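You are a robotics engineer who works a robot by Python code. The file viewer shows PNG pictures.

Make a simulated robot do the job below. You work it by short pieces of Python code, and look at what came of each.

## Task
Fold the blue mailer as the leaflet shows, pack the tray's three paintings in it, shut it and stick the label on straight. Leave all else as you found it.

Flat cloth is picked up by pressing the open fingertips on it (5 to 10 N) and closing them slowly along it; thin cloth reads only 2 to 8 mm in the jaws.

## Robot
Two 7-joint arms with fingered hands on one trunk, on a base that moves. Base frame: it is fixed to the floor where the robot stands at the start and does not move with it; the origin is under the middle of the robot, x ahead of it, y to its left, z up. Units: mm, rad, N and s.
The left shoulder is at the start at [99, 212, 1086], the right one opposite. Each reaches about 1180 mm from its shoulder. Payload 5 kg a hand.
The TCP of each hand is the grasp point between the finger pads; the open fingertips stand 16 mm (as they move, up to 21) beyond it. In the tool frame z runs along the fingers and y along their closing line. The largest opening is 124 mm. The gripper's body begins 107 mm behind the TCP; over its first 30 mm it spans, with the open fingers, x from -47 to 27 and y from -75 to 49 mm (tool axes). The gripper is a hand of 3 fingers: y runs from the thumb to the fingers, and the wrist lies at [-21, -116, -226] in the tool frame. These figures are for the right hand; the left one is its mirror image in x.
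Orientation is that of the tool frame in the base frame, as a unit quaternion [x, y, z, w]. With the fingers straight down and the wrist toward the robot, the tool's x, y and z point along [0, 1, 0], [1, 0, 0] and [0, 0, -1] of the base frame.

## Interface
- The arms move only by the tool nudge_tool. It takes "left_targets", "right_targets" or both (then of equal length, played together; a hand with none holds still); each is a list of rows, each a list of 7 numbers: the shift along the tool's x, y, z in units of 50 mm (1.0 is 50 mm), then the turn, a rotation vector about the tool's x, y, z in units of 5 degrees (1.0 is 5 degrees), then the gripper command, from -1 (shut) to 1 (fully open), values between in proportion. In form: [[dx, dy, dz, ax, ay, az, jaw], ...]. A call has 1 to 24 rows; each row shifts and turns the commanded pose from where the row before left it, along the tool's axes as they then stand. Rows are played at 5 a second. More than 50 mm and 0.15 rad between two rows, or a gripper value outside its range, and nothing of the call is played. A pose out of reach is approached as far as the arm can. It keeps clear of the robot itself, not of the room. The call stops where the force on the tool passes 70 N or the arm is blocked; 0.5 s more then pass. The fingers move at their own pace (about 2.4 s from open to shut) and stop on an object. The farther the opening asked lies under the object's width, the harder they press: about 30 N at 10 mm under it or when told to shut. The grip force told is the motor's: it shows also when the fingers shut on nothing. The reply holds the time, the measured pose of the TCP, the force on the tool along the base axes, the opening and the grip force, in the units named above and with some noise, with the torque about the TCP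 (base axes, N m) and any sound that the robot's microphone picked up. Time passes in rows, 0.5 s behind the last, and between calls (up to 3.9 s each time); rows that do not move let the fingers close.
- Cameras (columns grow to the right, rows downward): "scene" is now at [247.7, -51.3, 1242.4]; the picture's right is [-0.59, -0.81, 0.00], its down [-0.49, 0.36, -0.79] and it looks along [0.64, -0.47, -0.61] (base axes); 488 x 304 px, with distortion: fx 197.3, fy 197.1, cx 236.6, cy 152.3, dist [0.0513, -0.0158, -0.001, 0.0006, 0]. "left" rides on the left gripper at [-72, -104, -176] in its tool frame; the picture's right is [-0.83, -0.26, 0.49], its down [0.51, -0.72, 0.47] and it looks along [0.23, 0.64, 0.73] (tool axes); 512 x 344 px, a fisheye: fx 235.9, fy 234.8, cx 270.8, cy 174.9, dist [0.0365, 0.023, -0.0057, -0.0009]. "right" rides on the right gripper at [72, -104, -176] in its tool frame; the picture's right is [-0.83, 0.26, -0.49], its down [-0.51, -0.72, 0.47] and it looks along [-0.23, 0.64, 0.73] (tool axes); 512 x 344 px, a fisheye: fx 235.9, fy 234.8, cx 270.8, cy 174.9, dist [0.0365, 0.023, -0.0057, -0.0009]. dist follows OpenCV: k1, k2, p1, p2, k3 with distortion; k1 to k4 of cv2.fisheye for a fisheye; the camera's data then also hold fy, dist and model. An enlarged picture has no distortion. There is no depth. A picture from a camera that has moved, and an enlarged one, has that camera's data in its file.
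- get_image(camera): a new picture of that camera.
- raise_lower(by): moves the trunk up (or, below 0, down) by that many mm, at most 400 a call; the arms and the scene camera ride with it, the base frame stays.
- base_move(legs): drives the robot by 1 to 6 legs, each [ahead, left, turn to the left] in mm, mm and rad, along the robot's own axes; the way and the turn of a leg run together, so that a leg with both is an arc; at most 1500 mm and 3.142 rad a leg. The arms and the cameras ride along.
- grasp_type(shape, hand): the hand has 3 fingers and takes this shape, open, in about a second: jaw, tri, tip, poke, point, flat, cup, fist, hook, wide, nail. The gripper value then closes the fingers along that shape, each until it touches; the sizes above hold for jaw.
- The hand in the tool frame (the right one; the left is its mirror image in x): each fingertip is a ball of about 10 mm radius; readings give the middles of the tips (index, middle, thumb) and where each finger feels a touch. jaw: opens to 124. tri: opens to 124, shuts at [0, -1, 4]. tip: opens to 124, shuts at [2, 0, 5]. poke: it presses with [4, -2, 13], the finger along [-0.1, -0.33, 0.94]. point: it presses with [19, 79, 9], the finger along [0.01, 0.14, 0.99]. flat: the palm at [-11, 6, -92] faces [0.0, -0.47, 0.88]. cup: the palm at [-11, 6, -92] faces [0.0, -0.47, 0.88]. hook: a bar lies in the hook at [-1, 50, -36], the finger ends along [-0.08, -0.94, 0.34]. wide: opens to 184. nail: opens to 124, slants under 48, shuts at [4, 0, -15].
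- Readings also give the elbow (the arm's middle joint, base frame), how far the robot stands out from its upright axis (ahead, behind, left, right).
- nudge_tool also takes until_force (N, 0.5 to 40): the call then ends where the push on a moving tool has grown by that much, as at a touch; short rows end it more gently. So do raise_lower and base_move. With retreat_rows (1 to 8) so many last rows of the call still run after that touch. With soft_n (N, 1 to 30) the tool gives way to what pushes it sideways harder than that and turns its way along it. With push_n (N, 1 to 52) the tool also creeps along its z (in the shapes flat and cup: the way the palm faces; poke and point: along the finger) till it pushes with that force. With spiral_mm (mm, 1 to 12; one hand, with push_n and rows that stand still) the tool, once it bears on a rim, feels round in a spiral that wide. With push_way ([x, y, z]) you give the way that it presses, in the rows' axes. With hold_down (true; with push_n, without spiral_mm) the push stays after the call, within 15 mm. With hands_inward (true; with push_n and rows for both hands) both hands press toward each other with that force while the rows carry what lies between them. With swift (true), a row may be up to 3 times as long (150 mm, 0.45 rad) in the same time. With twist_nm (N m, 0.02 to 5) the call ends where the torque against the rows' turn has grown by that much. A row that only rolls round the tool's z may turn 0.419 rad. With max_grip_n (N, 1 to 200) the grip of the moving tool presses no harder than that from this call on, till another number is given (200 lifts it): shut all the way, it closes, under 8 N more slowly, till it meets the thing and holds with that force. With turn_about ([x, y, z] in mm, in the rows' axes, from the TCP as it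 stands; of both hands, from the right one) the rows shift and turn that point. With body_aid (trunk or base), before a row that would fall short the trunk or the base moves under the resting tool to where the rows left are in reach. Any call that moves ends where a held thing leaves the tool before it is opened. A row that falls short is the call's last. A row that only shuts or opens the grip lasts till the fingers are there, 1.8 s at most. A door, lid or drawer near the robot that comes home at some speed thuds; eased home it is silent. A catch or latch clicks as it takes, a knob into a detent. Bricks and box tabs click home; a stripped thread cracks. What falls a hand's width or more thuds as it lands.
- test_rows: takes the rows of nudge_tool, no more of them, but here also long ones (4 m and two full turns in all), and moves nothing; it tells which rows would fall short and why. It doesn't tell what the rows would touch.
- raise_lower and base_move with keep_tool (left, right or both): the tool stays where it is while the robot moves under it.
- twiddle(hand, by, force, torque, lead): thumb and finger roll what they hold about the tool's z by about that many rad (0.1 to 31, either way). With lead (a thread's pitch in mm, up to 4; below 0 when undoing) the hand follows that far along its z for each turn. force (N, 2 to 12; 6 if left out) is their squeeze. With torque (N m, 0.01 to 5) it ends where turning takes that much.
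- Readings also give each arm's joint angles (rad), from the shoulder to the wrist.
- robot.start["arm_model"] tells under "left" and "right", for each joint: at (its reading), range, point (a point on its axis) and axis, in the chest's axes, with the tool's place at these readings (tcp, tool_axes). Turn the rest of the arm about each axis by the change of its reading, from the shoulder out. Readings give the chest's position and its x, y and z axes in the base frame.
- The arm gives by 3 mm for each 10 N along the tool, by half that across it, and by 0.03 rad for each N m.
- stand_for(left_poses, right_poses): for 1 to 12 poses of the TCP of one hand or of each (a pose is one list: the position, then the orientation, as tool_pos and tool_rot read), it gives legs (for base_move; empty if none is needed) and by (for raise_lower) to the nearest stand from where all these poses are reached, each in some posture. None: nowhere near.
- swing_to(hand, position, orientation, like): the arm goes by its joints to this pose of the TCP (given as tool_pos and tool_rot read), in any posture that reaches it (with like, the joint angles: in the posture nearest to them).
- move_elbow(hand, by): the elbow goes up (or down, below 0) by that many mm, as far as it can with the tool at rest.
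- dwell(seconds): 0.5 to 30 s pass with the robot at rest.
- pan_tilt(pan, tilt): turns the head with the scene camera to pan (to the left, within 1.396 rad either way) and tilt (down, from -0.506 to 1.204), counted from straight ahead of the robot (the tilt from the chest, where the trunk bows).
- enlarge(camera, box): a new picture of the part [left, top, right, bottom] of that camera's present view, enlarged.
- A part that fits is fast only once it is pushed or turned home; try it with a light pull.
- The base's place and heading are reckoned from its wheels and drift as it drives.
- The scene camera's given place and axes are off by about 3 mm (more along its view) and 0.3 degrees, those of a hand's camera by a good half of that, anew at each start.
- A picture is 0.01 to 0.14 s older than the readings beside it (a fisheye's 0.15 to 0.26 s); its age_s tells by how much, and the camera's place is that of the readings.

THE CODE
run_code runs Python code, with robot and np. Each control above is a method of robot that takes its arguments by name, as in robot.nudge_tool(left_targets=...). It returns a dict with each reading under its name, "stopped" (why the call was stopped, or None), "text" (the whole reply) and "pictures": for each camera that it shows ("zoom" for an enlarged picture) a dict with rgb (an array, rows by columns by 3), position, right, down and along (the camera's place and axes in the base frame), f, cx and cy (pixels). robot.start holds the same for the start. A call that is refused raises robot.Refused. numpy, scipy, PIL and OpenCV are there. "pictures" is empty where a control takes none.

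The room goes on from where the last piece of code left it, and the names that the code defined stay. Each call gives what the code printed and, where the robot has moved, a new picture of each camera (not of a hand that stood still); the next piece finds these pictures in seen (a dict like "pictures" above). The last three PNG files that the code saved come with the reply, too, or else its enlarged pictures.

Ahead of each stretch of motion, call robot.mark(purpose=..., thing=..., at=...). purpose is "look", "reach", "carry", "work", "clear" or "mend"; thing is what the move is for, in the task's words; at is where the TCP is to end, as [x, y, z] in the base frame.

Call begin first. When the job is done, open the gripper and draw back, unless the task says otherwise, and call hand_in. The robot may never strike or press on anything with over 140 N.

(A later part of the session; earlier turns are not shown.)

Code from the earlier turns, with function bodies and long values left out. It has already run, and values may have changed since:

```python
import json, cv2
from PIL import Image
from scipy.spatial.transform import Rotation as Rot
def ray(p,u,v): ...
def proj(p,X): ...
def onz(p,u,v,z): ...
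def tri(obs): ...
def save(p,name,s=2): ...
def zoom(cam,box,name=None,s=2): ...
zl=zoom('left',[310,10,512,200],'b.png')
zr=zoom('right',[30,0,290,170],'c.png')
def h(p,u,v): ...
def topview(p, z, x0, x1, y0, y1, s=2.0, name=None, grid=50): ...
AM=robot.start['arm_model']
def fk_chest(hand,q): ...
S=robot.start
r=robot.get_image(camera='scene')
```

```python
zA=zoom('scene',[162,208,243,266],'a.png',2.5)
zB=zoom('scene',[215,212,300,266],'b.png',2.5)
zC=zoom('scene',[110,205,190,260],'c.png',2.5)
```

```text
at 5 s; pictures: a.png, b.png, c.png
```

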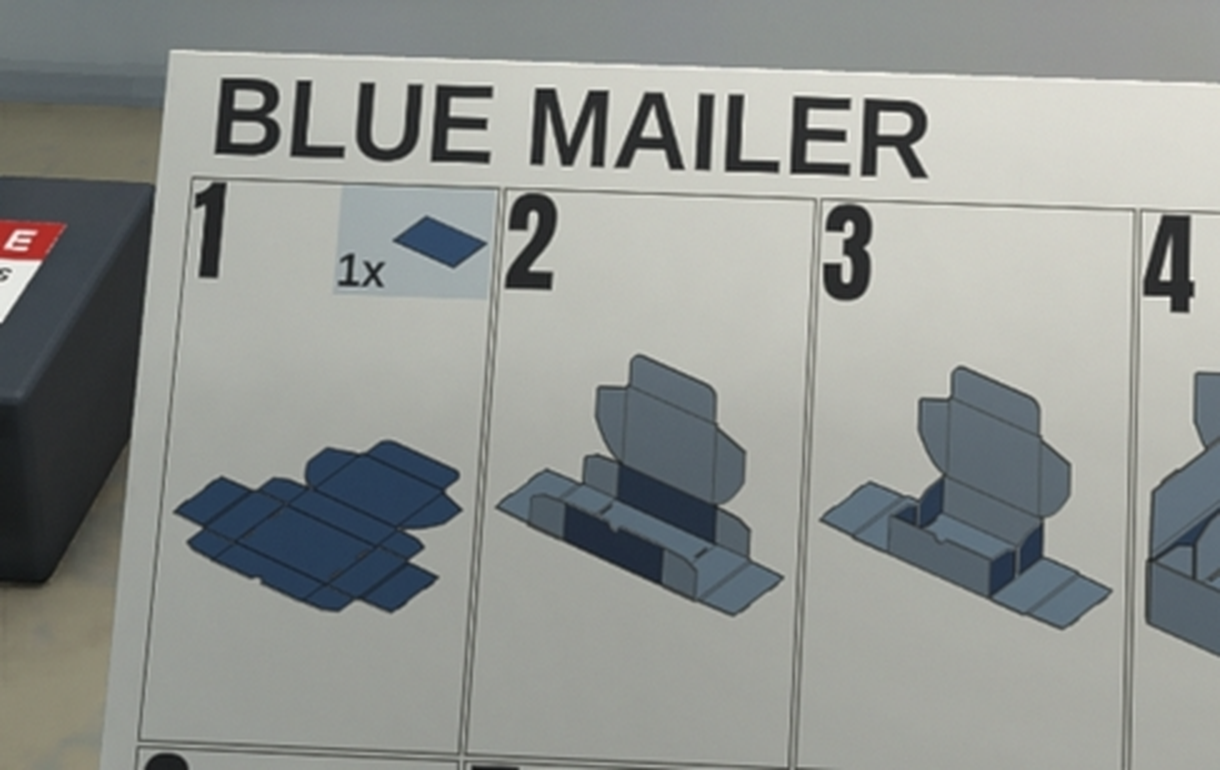

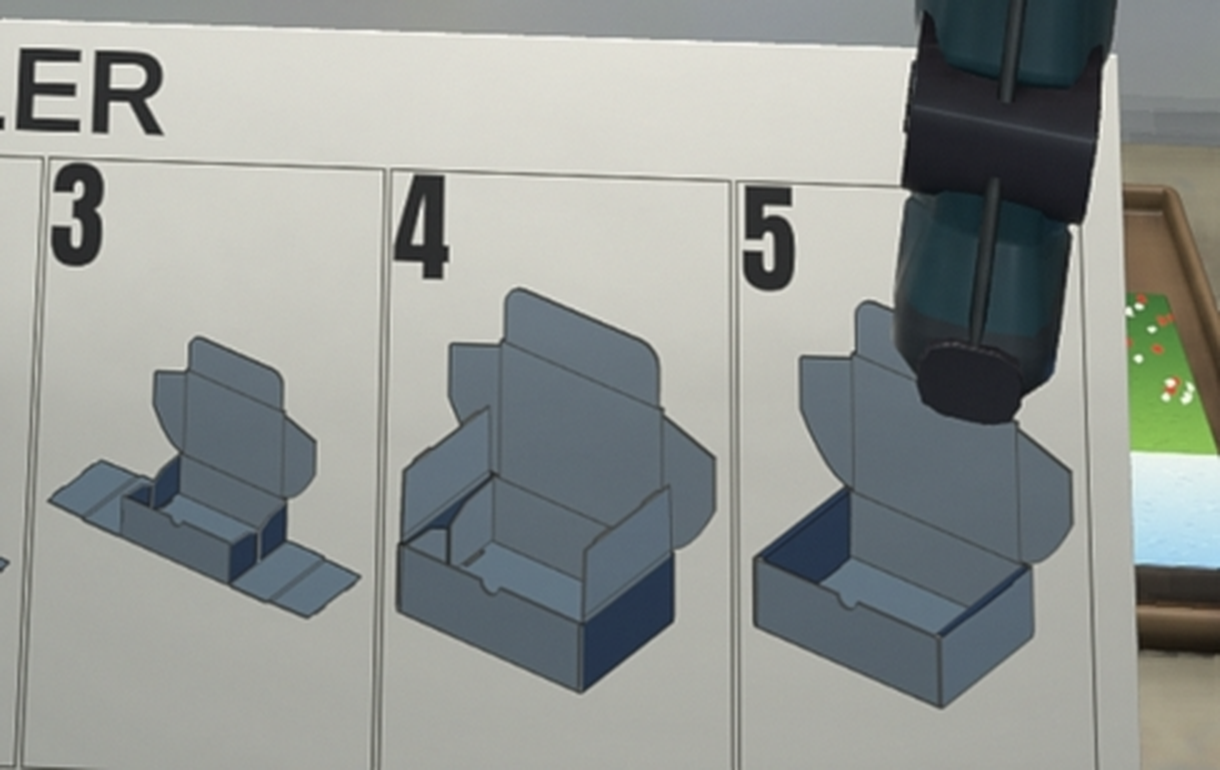

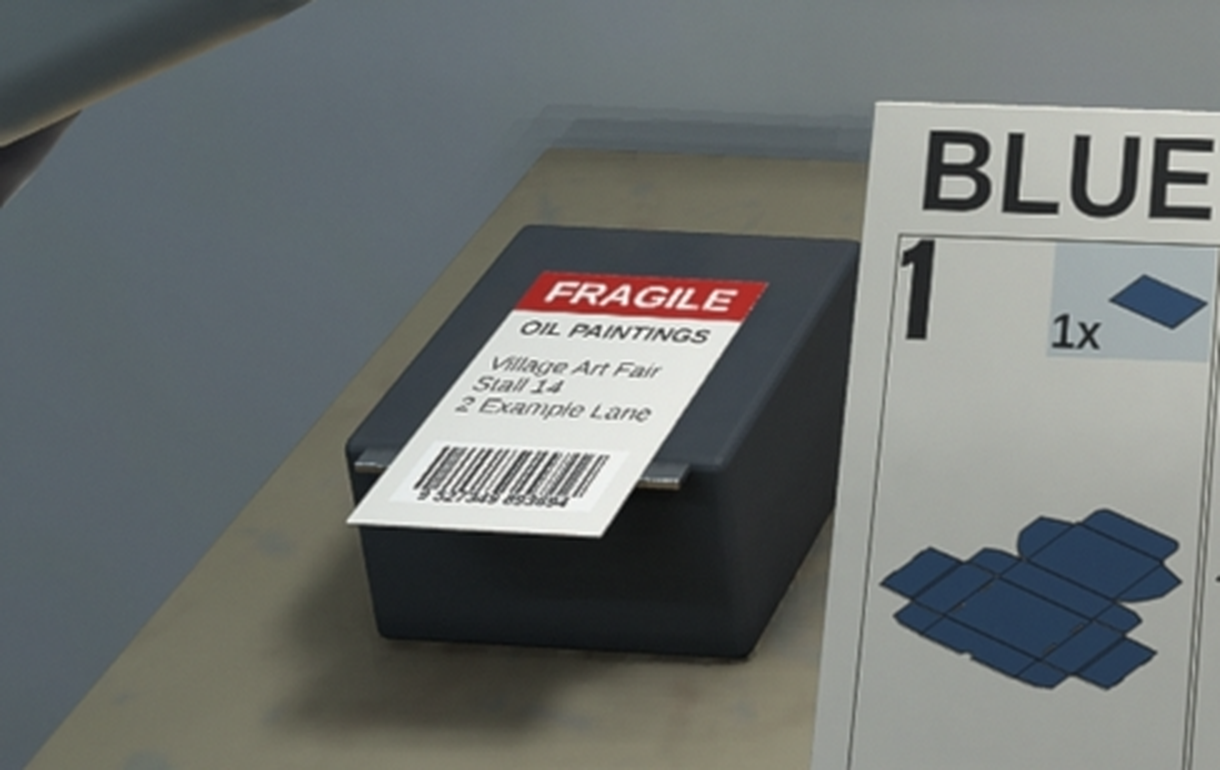

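```python
zD=zoom('scene',[228,258,300,304],'a.png',2.5)
zE=zoom('left',[320,195,380,255],'b.png',2)
zr2=zoom('right',[40,30,250,210],'c.png',2)
```

```text
at 5 s; pictures: a.png, b.png, c.png
```

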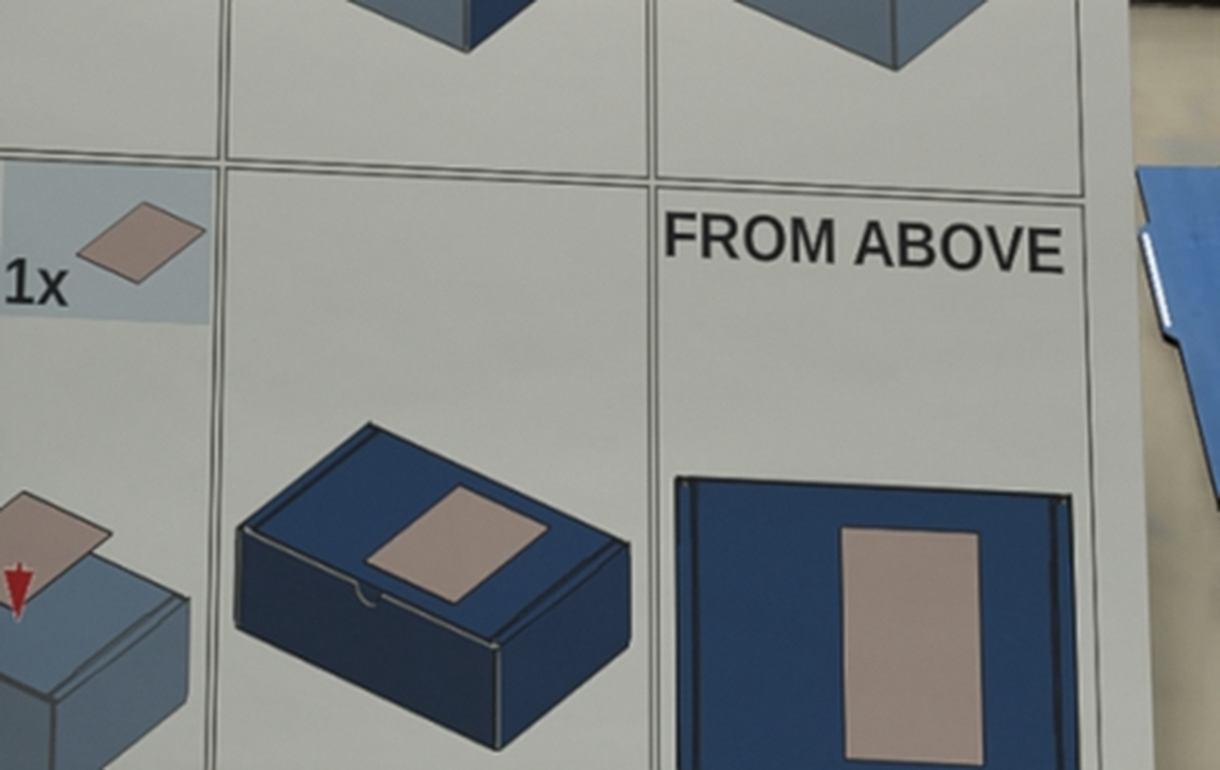

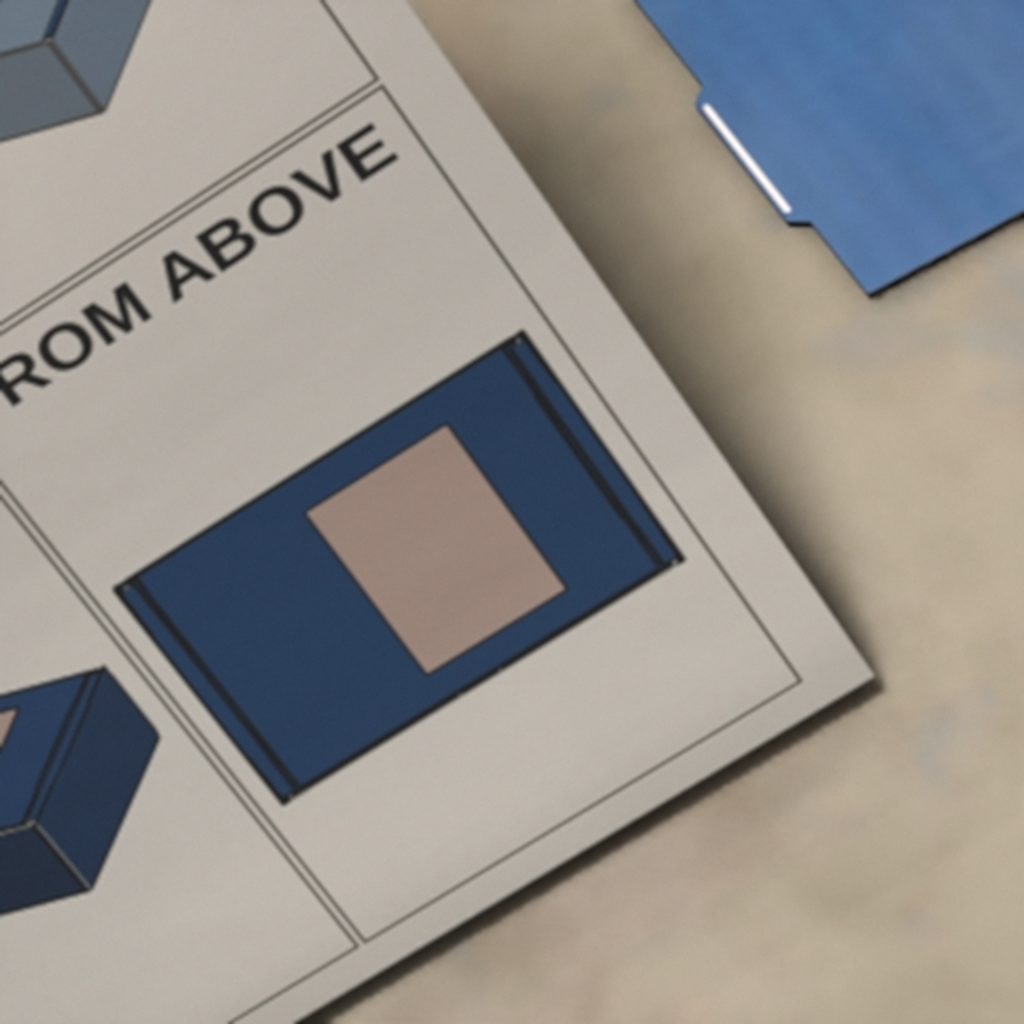

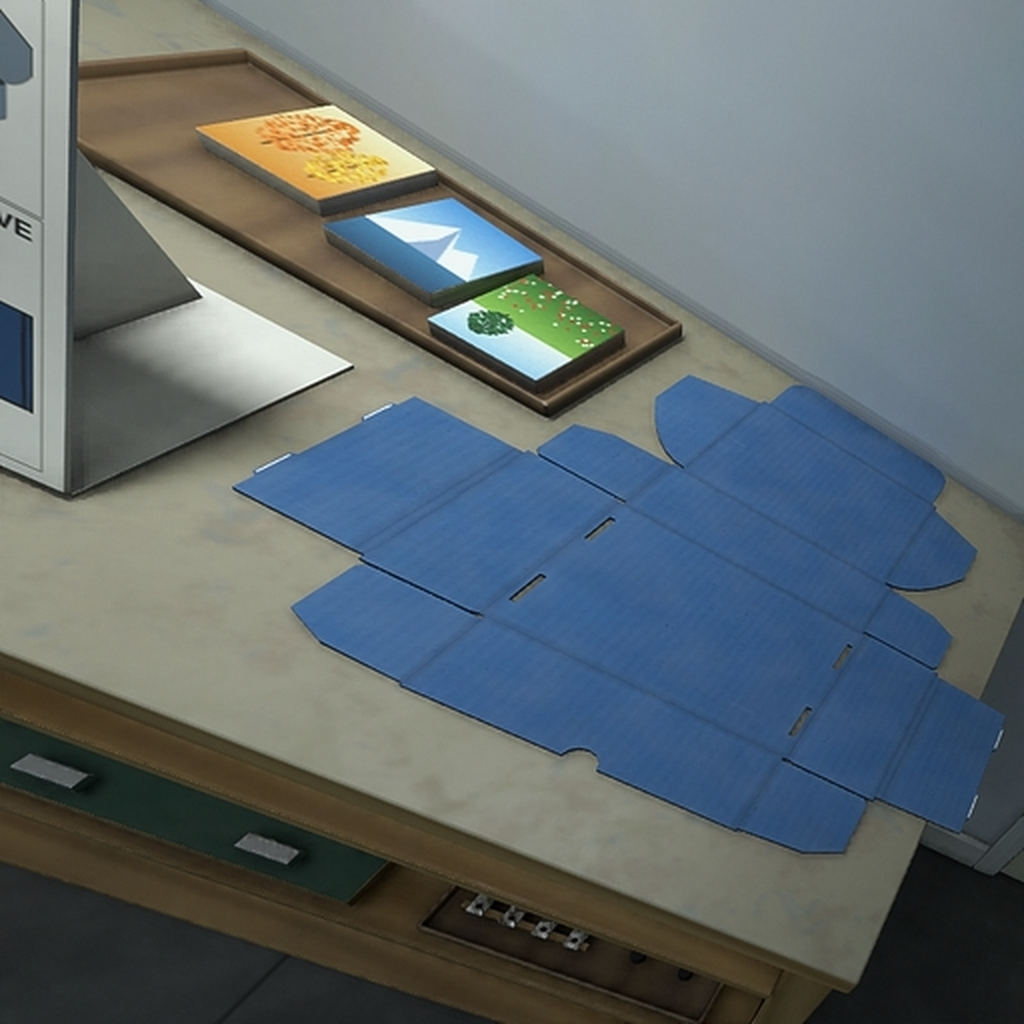

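```python
Hm=cv2.getPerspectiveTransform(np.float32([(115,588),(523,331),(684,559),(285,804)]),np.float32([(-.5,.5),(.5,.5),(.5,-.5),(-.5,-.5)]))
print(cv2.perspectiveTransform(np.float32([[(307,513),(446,424),(566,589),(428,674),(133,578),(506,343)]]),Hm))
P={'greenNL':[(481,436),(429,319)],'greenNR':[(583,506),(535,381)],'greenFR':[(663,492),(624,332)],
'blueNL':[(381,345),(325,222)],'blueNR':[(485,419),(433,292)],'blueFR':[(591,427),(543,259)],
'orNL':[(256,241),(196,128)],'orNR':[(381,328),(319,201)],'orFR':[(496,340),(437,169)],
'slotLN':[(569,666),(528,588)],'slotLF':[(640,635),(600,528)],'slotRN':[(827,816),(801,721)],'slotRF':[(861,772),(843,657)],'flapLN':[(258,523),(234,487)],
'standFar':[(403,462),(353,367)],'standNear':[(58,490),(72,497)],'trayNR':[(598,531),(548,402)],'trayFR':[(713,503),(681,323)]}
for k,v in P.items():
    X,e=tri([h(z,*uv) for z,uv in zip((zr,zr2),v)]); print(k,X,np.round(e,1))
topview(zr2,820,550,1200,-700,-50,1.6,'a.png');
```

```text
[[[-0.082  0.363]
  [ 0.261  0.368]
  [ 0.261 -0.366]
  [-0.082 -0.366]
  [-0.457  0.496]
  [ 0.458  0.496]]]
greenNL [926.758 -79.704 831.537] [1.6 1.6]
greenNR [ 933.364 -158.581  830.442] [1. 1.]
greenFR [1051.384 -148.962  831.068] [1.9 1.9]
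blueNL [961.024  30.427 826.357] [2.6 2.6]
blueNR [956.801 -56.567 830.087] [2.2 2.2]
blueFR [1079.653  -51.376  826.825] [2.1 2.1]
orNL [965.501 122.535 832.462] [1.9 1.9]
orNR [973.642  42.694 831.469] [1.1 1.1]
orFR [1096.965   57.178  830.68 ] [2. 2.]
slotLN [ 764.188 -281.359  813.226] [1.8 1.8]
slotLF [ 850.026 -271.903  810.058] [1.8 1.8]
slotRN [ 785.75  -487.177  808.338] [0.9 0.9]
slotRF [ 866.402 -481.642  810.861] [0.5 0.5]
flapLN [ 721.004 -129.926  813.828] [2.2 2.2]
standFar [857.897 -79.257 813.716] [1.9 1.9]
standNear [665.731 -99.538 813.544] [1.9 1.9]
trayNR [ 933.017 -169.652  818.543] [0.1 0.1]
trayFR [1126.483 -155.141  822.252] [1.6 1.6]
at 5 s; pictures: a.png
```

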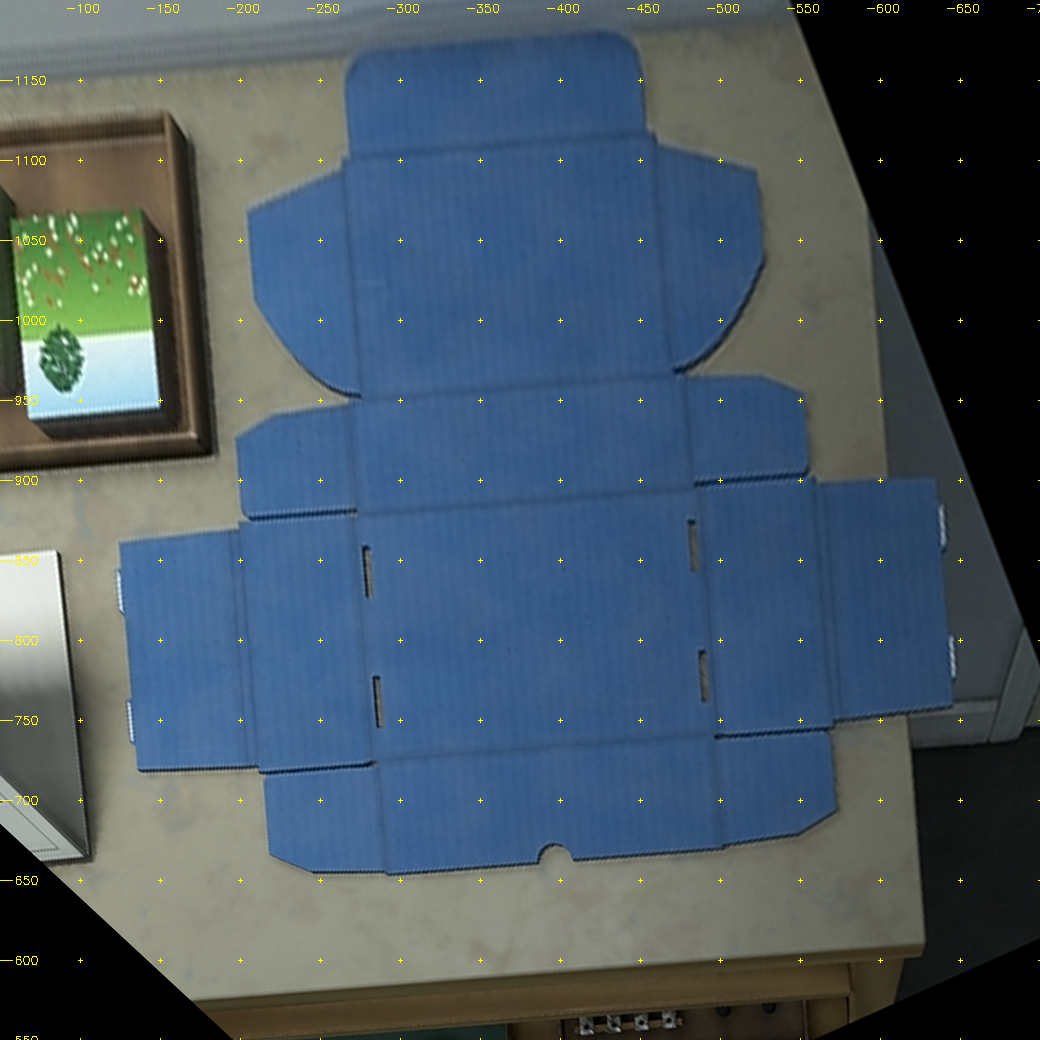

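```python
p0=robot.start['pictures']['scene']
for uv in [(305,141),(453,213),(465,243),(272,247),(250,118)]:
    print(uv,onz(p0,*uv,0))
save(p0,'a.png',2.5)
pr=robot.get_image(camera='right')['pictures']['right']; save(pr,'b.png',2.5)
```

```text
(305, 141) [ 1272.388 -1745.95      0.   ]
(453, 213) [   57.133 -1836.289     0.   ]
(465, 243) [  -55.418 -1611.834     0.   ]
(272, 247) [ 628.846 -608.118    0.   ]
(250, 118) [ 2058.115 -1601.845     0.   ]
at 5 s; pictures: a.png, b.png
```

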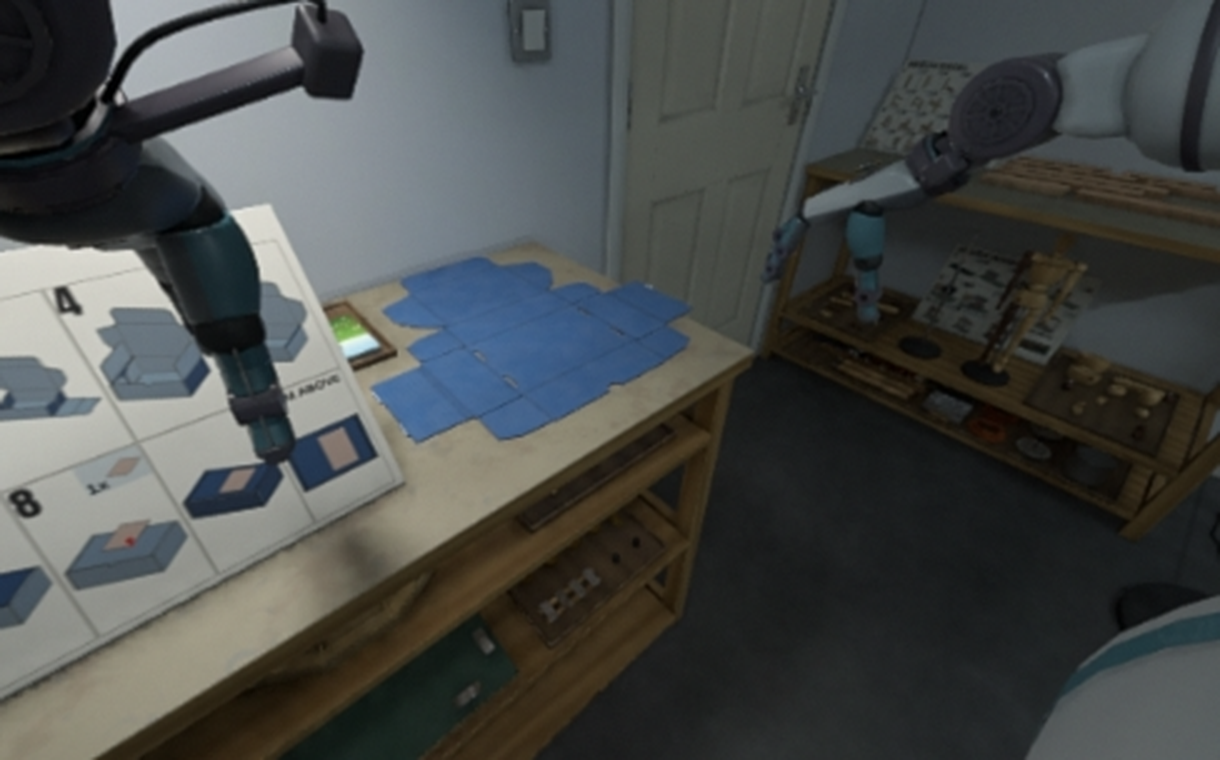

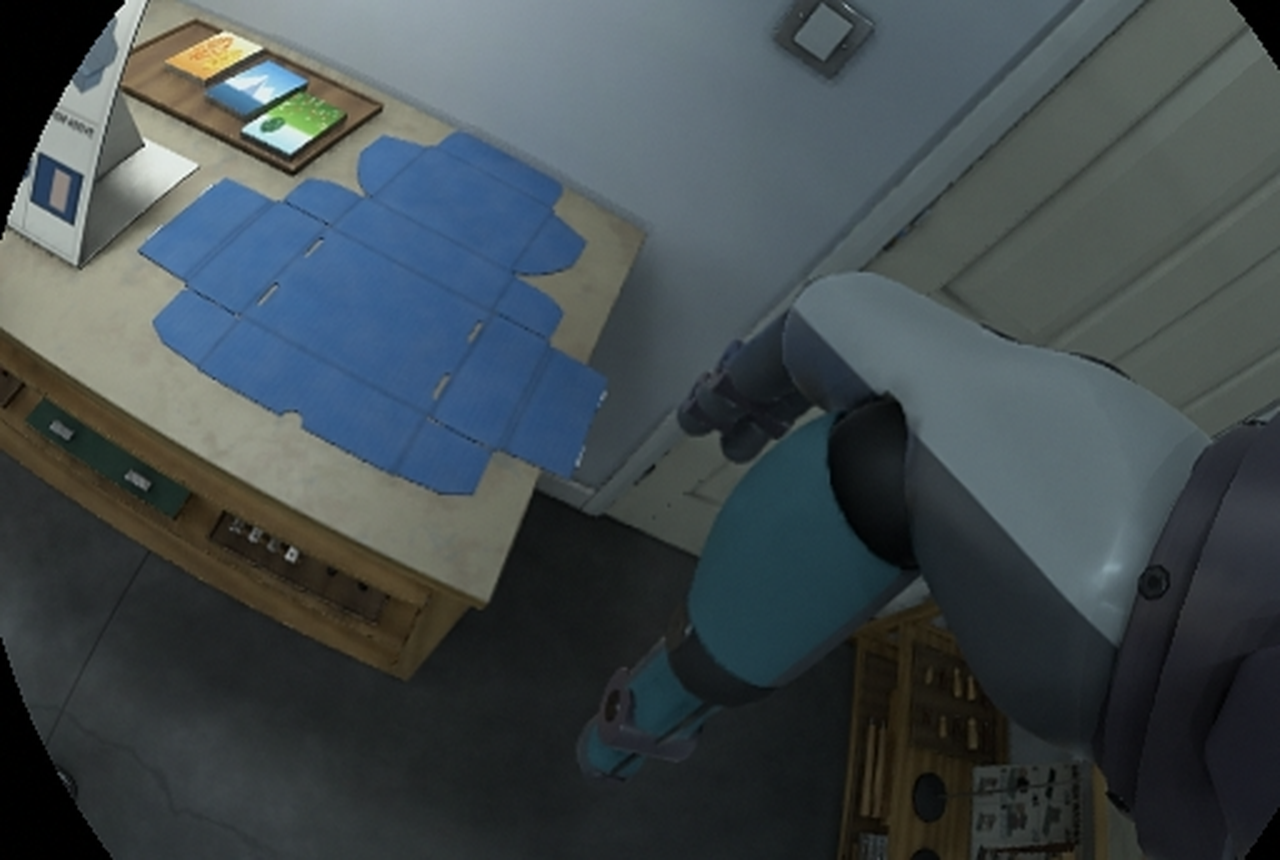

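```python
robot.mark(purpose='reach', thing='blue mailer', at=[604,-537,1234])
r=robot.base_move(legs=[[6,-556,0.081]] if False else [[6,-556,0.0],[0,0,0.081]])
print(r['text'])
r=robot.pan_tilt(pan=0.0,tilt=0.85); last=r
print(r['robot x, y, heading'])
```

```text
time: 11.0
left_tool_pos: [604.1, -551.2, 1234.5]
left_tool_rot: [0.679, 0.734, -0.001, 0.001]
left_ft_force: [0.8, -0.2, -0.8]
left_wrist_torque: [-0.02, 0.01, 0.03]
left_grip_width: 123.8
left_grip_force: 0.2
left_shape: jaw
left_fingertips: [[-8.1, 70.8, 4.6], [15.4, 71.7, 4.7], [-0.4, -71.9, 2.5]]
left_joint angles: [1.89, 0.44, -1.049, 2.128, 1.058, -2.011, 1.395]
left_elbow: [475.9, -144.4, 1260.4]
right_tool_pos: [606.6, -1177.4, 1134.0]
right_tool_rot: [0.679, 0.734, 0.0, 0.001]
right_ft_force: [0.1, 0.2, -0.3]
right_wrist_torque: [-0.01, -0.05, 0.01]
right_grip_width: 123.9
right_grip_force: 0.0
right_shape: jaw
right_fingertips: [[9.5, 71.4, 3.2], [-16.4, 72.6, 5.0], [0.1, -72.1, 1.4]]
right_joint angles: [1.058, 1.916, -0.737, 1.876, 1.758, -0.794, 0.094]
right_elbow: [50.9, -1236.4, 1406.6]
trunk travel left (down, up): [-473.0, 91.0]
robot x, y, heading: [7.6, -569.5, 0.078]
stands out: [696.0, 260.0, 475.0, 769.0]
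chest position: [45.3, -564.9, 1290.9]
chest axes: [[0.9163, 0.0707, -0.3942], [-0.0771, 0.997, -0.0004], [0.393, 0.0307, 0.919]]
head pan, tilt: [0.148, 0.3]
[7.5, -569.6, 0.078]
at 12 s; pictures: scene, right, left
```

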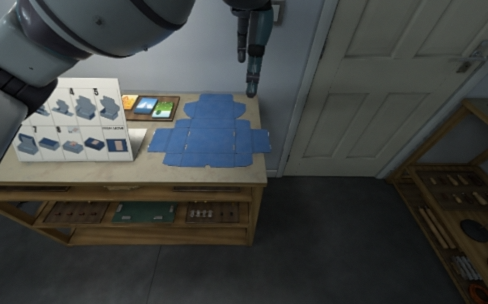

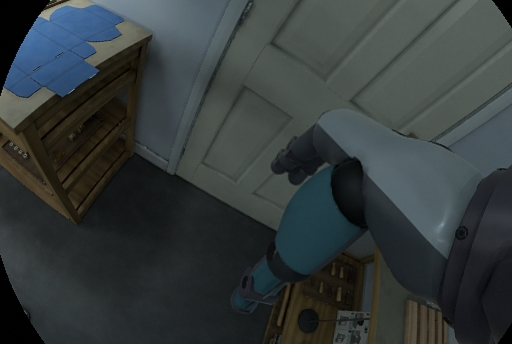

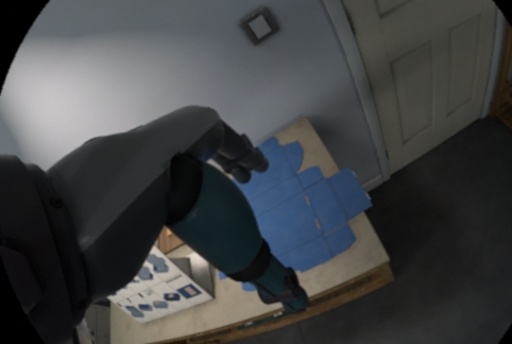

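```python
zs3=zoom('scene',[140,85,280,190],'a.png',2.5)
zr3=zoom('right',[20,0,155,140],'b.png',2)
zl3=zoom('left',[265,115,400,290],'c.png',2)
for z in (zs3,zr3,zl3): print({k:v for k,v in z.items() if k!='rgb'})
```

```text
{'position': array([ 197.5, -554.3, 1437.3]), 'right': array([ 0.078, -0.997,  0.   ]), 'down': array([-0.75 , -0.059, -0.659]), 'along': array([ 0.657,  0.052, -0.752]), 'f': 581.8, 'cx': 321.0, 'cy': 197.2, 'age_s': 0.05}
{'position': array([  496.3, -1114.3,  1309. ]), 'right': array([ 0.323, -0.808,  0.493]), 'down': array([-0.68 , -0.561, -0.473]), 'along': array([ 0.659, -0.182, -0.73 ]), 'f': 258.2, 'cx': 553.4, 'cy': 553.4, 'age_s': 0.166}
{'position': array([ 505.2, -632.8, 1410.8]), 'right': array([-0.198, -0.848, -0.492]), 'down': array([-0.759,  0.45 , -0.47 ]), 'along': array([ 0.62 ,  0.28 , -0.733]), 'f': 589.7, 'cx': 71.8, 'cy': 168.3, 'age_s': 0.226}
at 12 s; pictures: a.png, b.png, c.png
```

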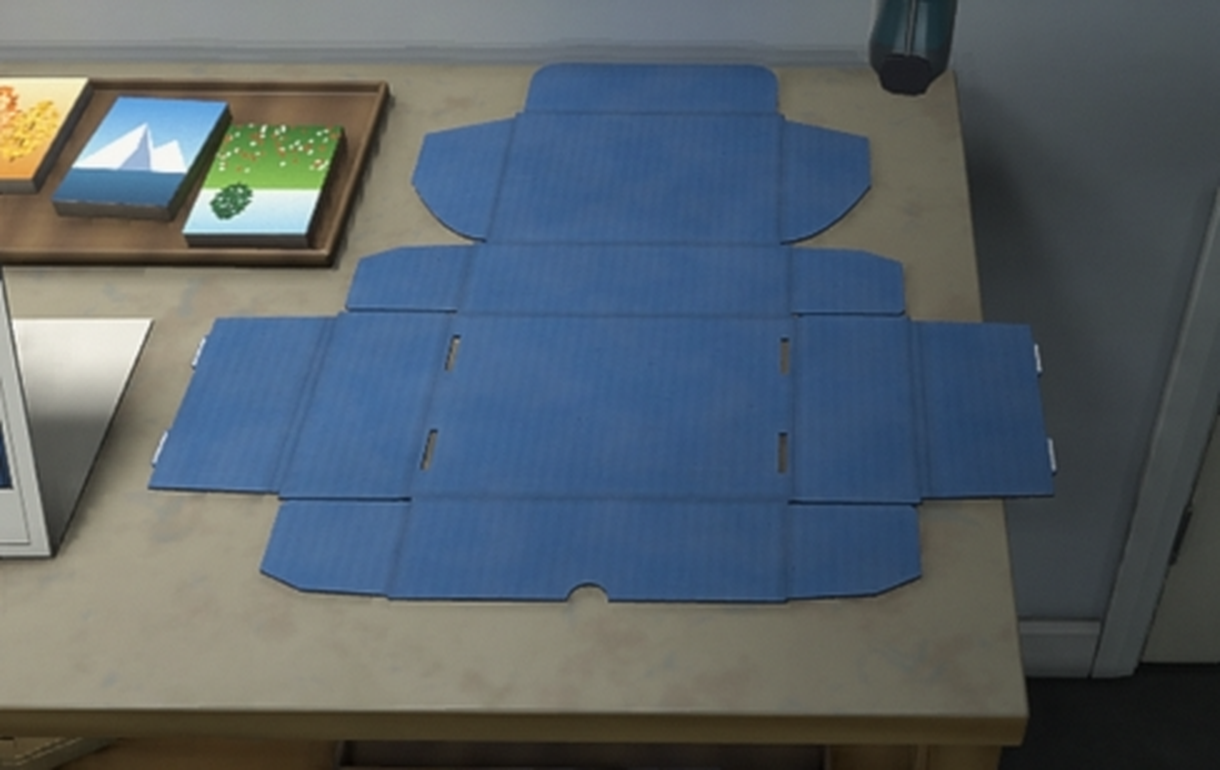

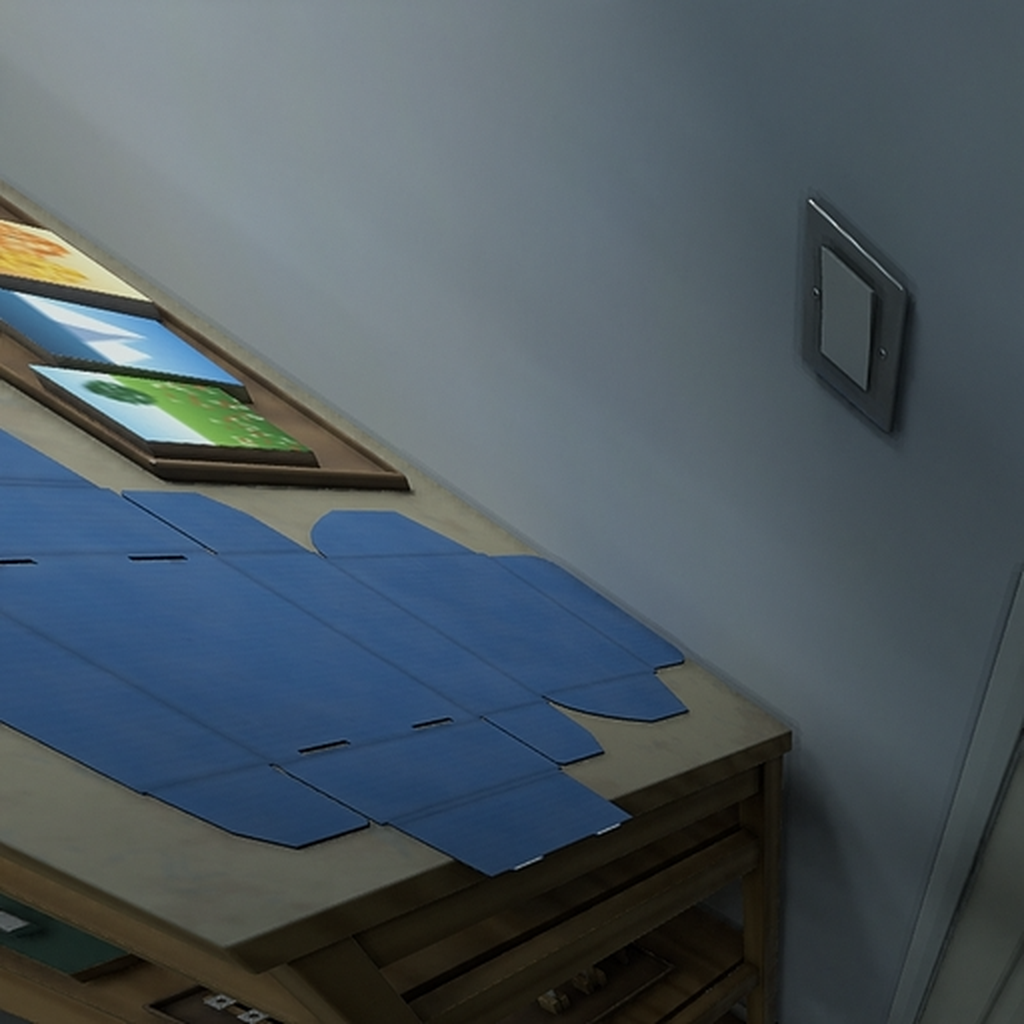

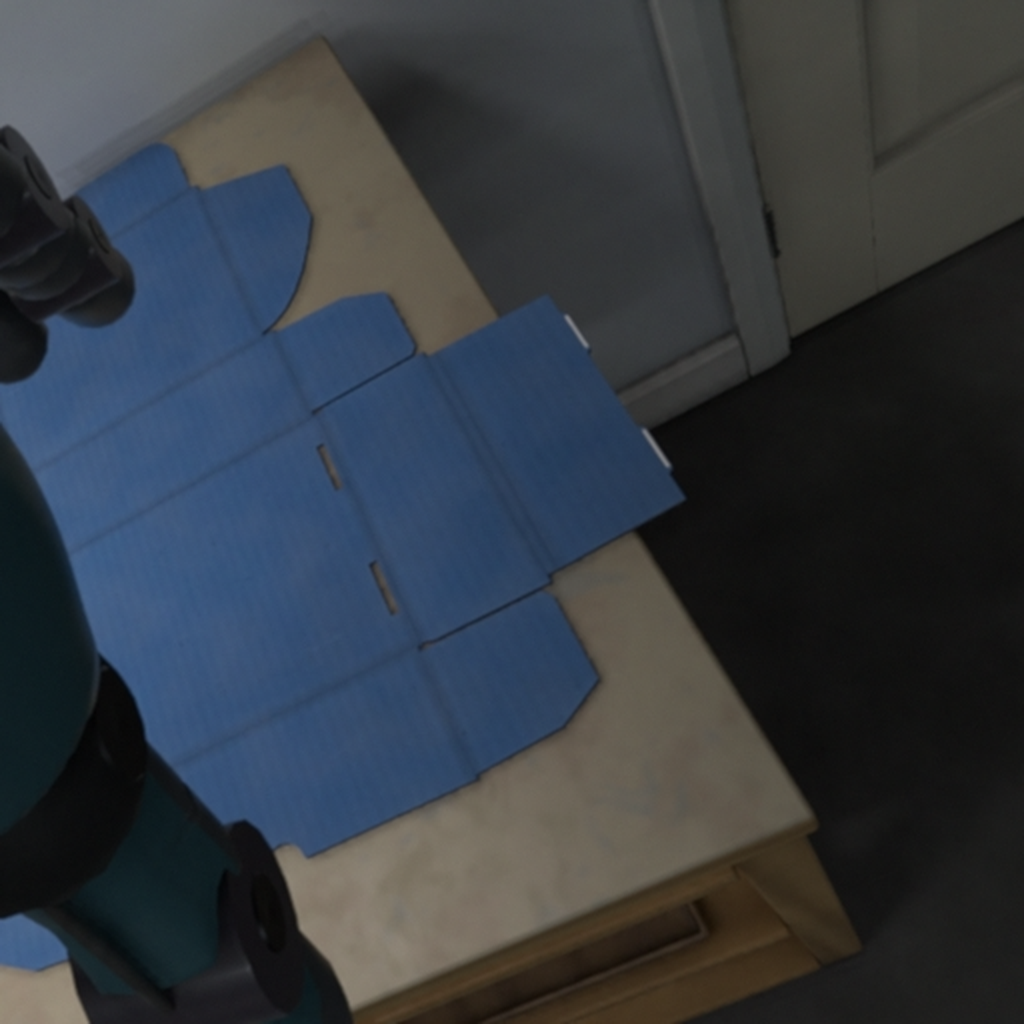

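```python
def hs(p,u,v,s): return (p,(u+.5)/s-.5,(v+.5)/s-.5)
P={'slotRN':[(783,452),(324,746),(383,587)],'slotRF':[(784,356),(433,722),(328,466)],'flapRN':[(1054,495),(492,875),(686,497)],'flapRF':[(1031,324),(632,817),(548,295)],'corner':[(1028,712),(226,947),(816,822)],'lidflap':[(868,137),(688,711),(287,166)],'earF':[(921,577),(298,846),(599,679)]}
for k,v in P.items():
    o=[hs(z,*uv,s) for z,uv,s in zip((zs3,zr3,zl3),v,(2.5,2,2))]
    X,e=tri(o); print(k,X,np.round(e,1), tri(o[:2])[0], [onz(*oo,816)[:2] for oo in o])
```

```text
slotRN [ 772.166 -499.638  816.291] [2.4 1.  3. ] [ 772.995 -497.077  815.076] [array([ 771.476, -497.303]), array([ 773.019, -497.701]), array([ 772.485, -502.566])]
slotRF [ 854.375 -493.15   815.798] [2.8 1.4 3.2] [ 855.307 -490.413  814.469] [array([ 852.292, -490.825]), array([ 855.362, -491.27 ]), array([ 854.772, -496.407])]
flapRN [ 752.386 -656.748  816.828] [3.7 2.  4. ] [ 753.953 -653.55   814.311] [array([ 750.382, -653.518]), array([ 754.773, -653.805]), array([ 752.897, -660.741])]
flapRF [ 893.044 -646.794  817.907] [3.1 0.9 3.4] [ 894.948 -644.023  815.692] [array([ 893.777, -644.026]), array([ 895.399, -643.827]), array([ 894.579, -650.267])]
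corner [ 604.52  -638.628  813.933] [3.  2.3 4. ] [ 607.193 -636.016  811.278] [array([ 603.828, -635.462]), array([ 606.365, -640.361]), array([ 601.26 , -641.376])]
lidflap [1084.618 -535.724  816.721] [4.3 0.7 4.9] [1088.401 -531.349  814.025] [array([1085.841, -531.4  ]), array([1085.805, -533.838]), array([1084.961, -540.532])]
earF [ 687.868 -582.356  815.248] [2.9 2.3 3.3] [ 689.39  -579.51   813.366] [array([ 685.492, -579.765]), array([ 689.839, -581.012]), array([ 686.83 , -585.631])]
at 12 s; pictures: none, as the robot has not moved
```

```python
ZT=812.0
for uv in [(5,708),(1028,712),(955,68),(300,62)]: print(onz(*hs(zs3,*uv,2.5),ZT))
th=0.077
U=np.array([np.cos(th),np.sin(th),0]);V=np.array([-np.sin(th),np.cos(th),0]);Wz=np.array([0,0,1.])
RT=np.stack([U,V,Wz],1); OT=np.array([606.,-637.,ZT])
def T2B(p): return OT+RT@np.array(p,float)
def B2T(p): return RT.T@(np.array(p,float)-OT)
L={'slotRN':(783,452),'slotRF':(784,356),'slotLN':(429,450),'slotLF':(453,352),'flapRN':(1054,495),'flapRF':(1031,324),'flapLN':(149,487),'flapLF':(216,318),
'sideRN':(920,501),'sideRF':(906,316),'sideLN':(280,497),'sideLF':(338,313),'baseNL':(411,497),'baseNR':(790,499),'baseFL':(459,313),'baseFR':(794,316),
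'frontL':(388,596),'frontR':(786,600),'notch':(587,583),'earFR':(921,577),'earFR2':(877,595),'earFL':(261,571),'earFL2':(302,590),'backL':(475,243),'backR':(793,246),'earBR':(903,263),'earBR2':(865,250),
'lidL0':(488,241),'lidR0':(781,243),'lidL1':(518,113),'lidR1':(782,115),'lfR1':(868,137),'lfR2':(871,185),'lfL1':(426,134),'lfL2':(412,181),'tuckL':(526,112),'tuckR':(777,113),'tuckEnd':(655,64),
'creaseR':(798,400),'creaseL':(430,400),'ridgeR1':(913,400),'ridgeR2':(922,400),'tabR':(1055,455)}
LT={k:B2T(onz(*hs(zs3,*v,2.5),815)) for k,v in L.items()}
c0=np.mean([LT[k] for k in ('slotRN','slotRF','slotLN','slotLF')],0); print(c0)
for k in LT: print(k,np.round(LT[k]-c0,1)[:2])
```

```text
[ 568.235 -119.795  812.   ]
[ 606.444 -635.985  812.   ]
[1186.544 -593.505  812.   ]
[1155.185  -89.068  812.   ]
[218.41  229.868   3.   ]
slotRN [ -41.7 -103.3]
slotRF [  39.5 -103.1]
slotLN [-40.5 103.5]
slotLF [ 42.8 102.8]
flapRN [ -74.9 -257.7]
flapRF [  69.1 -259.2]
flapLN [-69.5 258.5]
flapLF [ 74.  258.6]
sideRN [ -79.5 -181.3]
sideRF [  76.5 -180.4]
sideLN [-77.  181.9]
sideLF [ 78.8 182. ]
baseNL [-76.9 107.5]
baseNR [ -78.1 -107.6]
baseFL [ 78.9 104.8]
baseFR [  76.4 -109. ]
frontL [-147.3  107.2]
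frontR [-149.6 -106. ]
notch [-138.3    1.5]
earFR [-134. -179.]
earFR2 [-146.2 -154.8]
earFL [-130.4  179.5]
earFL2 [-143.3  154.2]
backL [148.9 105.1]
backR [ 146.1 -108. ]
earBR [ 128.6 -180.8]
earBR2 [ 142. -156.]
lidL0 [151.   96.7]
lidR0 [149.2 -99.9]
lidL1 [299.2  95.9]
lidR1 [296.9 -99. ]
lfR1 [ 269.6 -161.6]
lfR2 [ 212.8 -162.1]
lfL1 [272.8 159.3]
lfL2 [216.9 159.5]
tuckL [300.5  90.2]
tuckR [299.5 -95.2]
tuckEnd [364.2  -0.7]
creaseR [   1.  -111.9]
creaseL [  0.7 110. ]
ridgeR1 [   1.1 -181.2]
ridgeR2 [   1.1 -186.6]
tabR [ -43.9 -261.7]
at 12 s; pictures: none, as the robot has not moved
```

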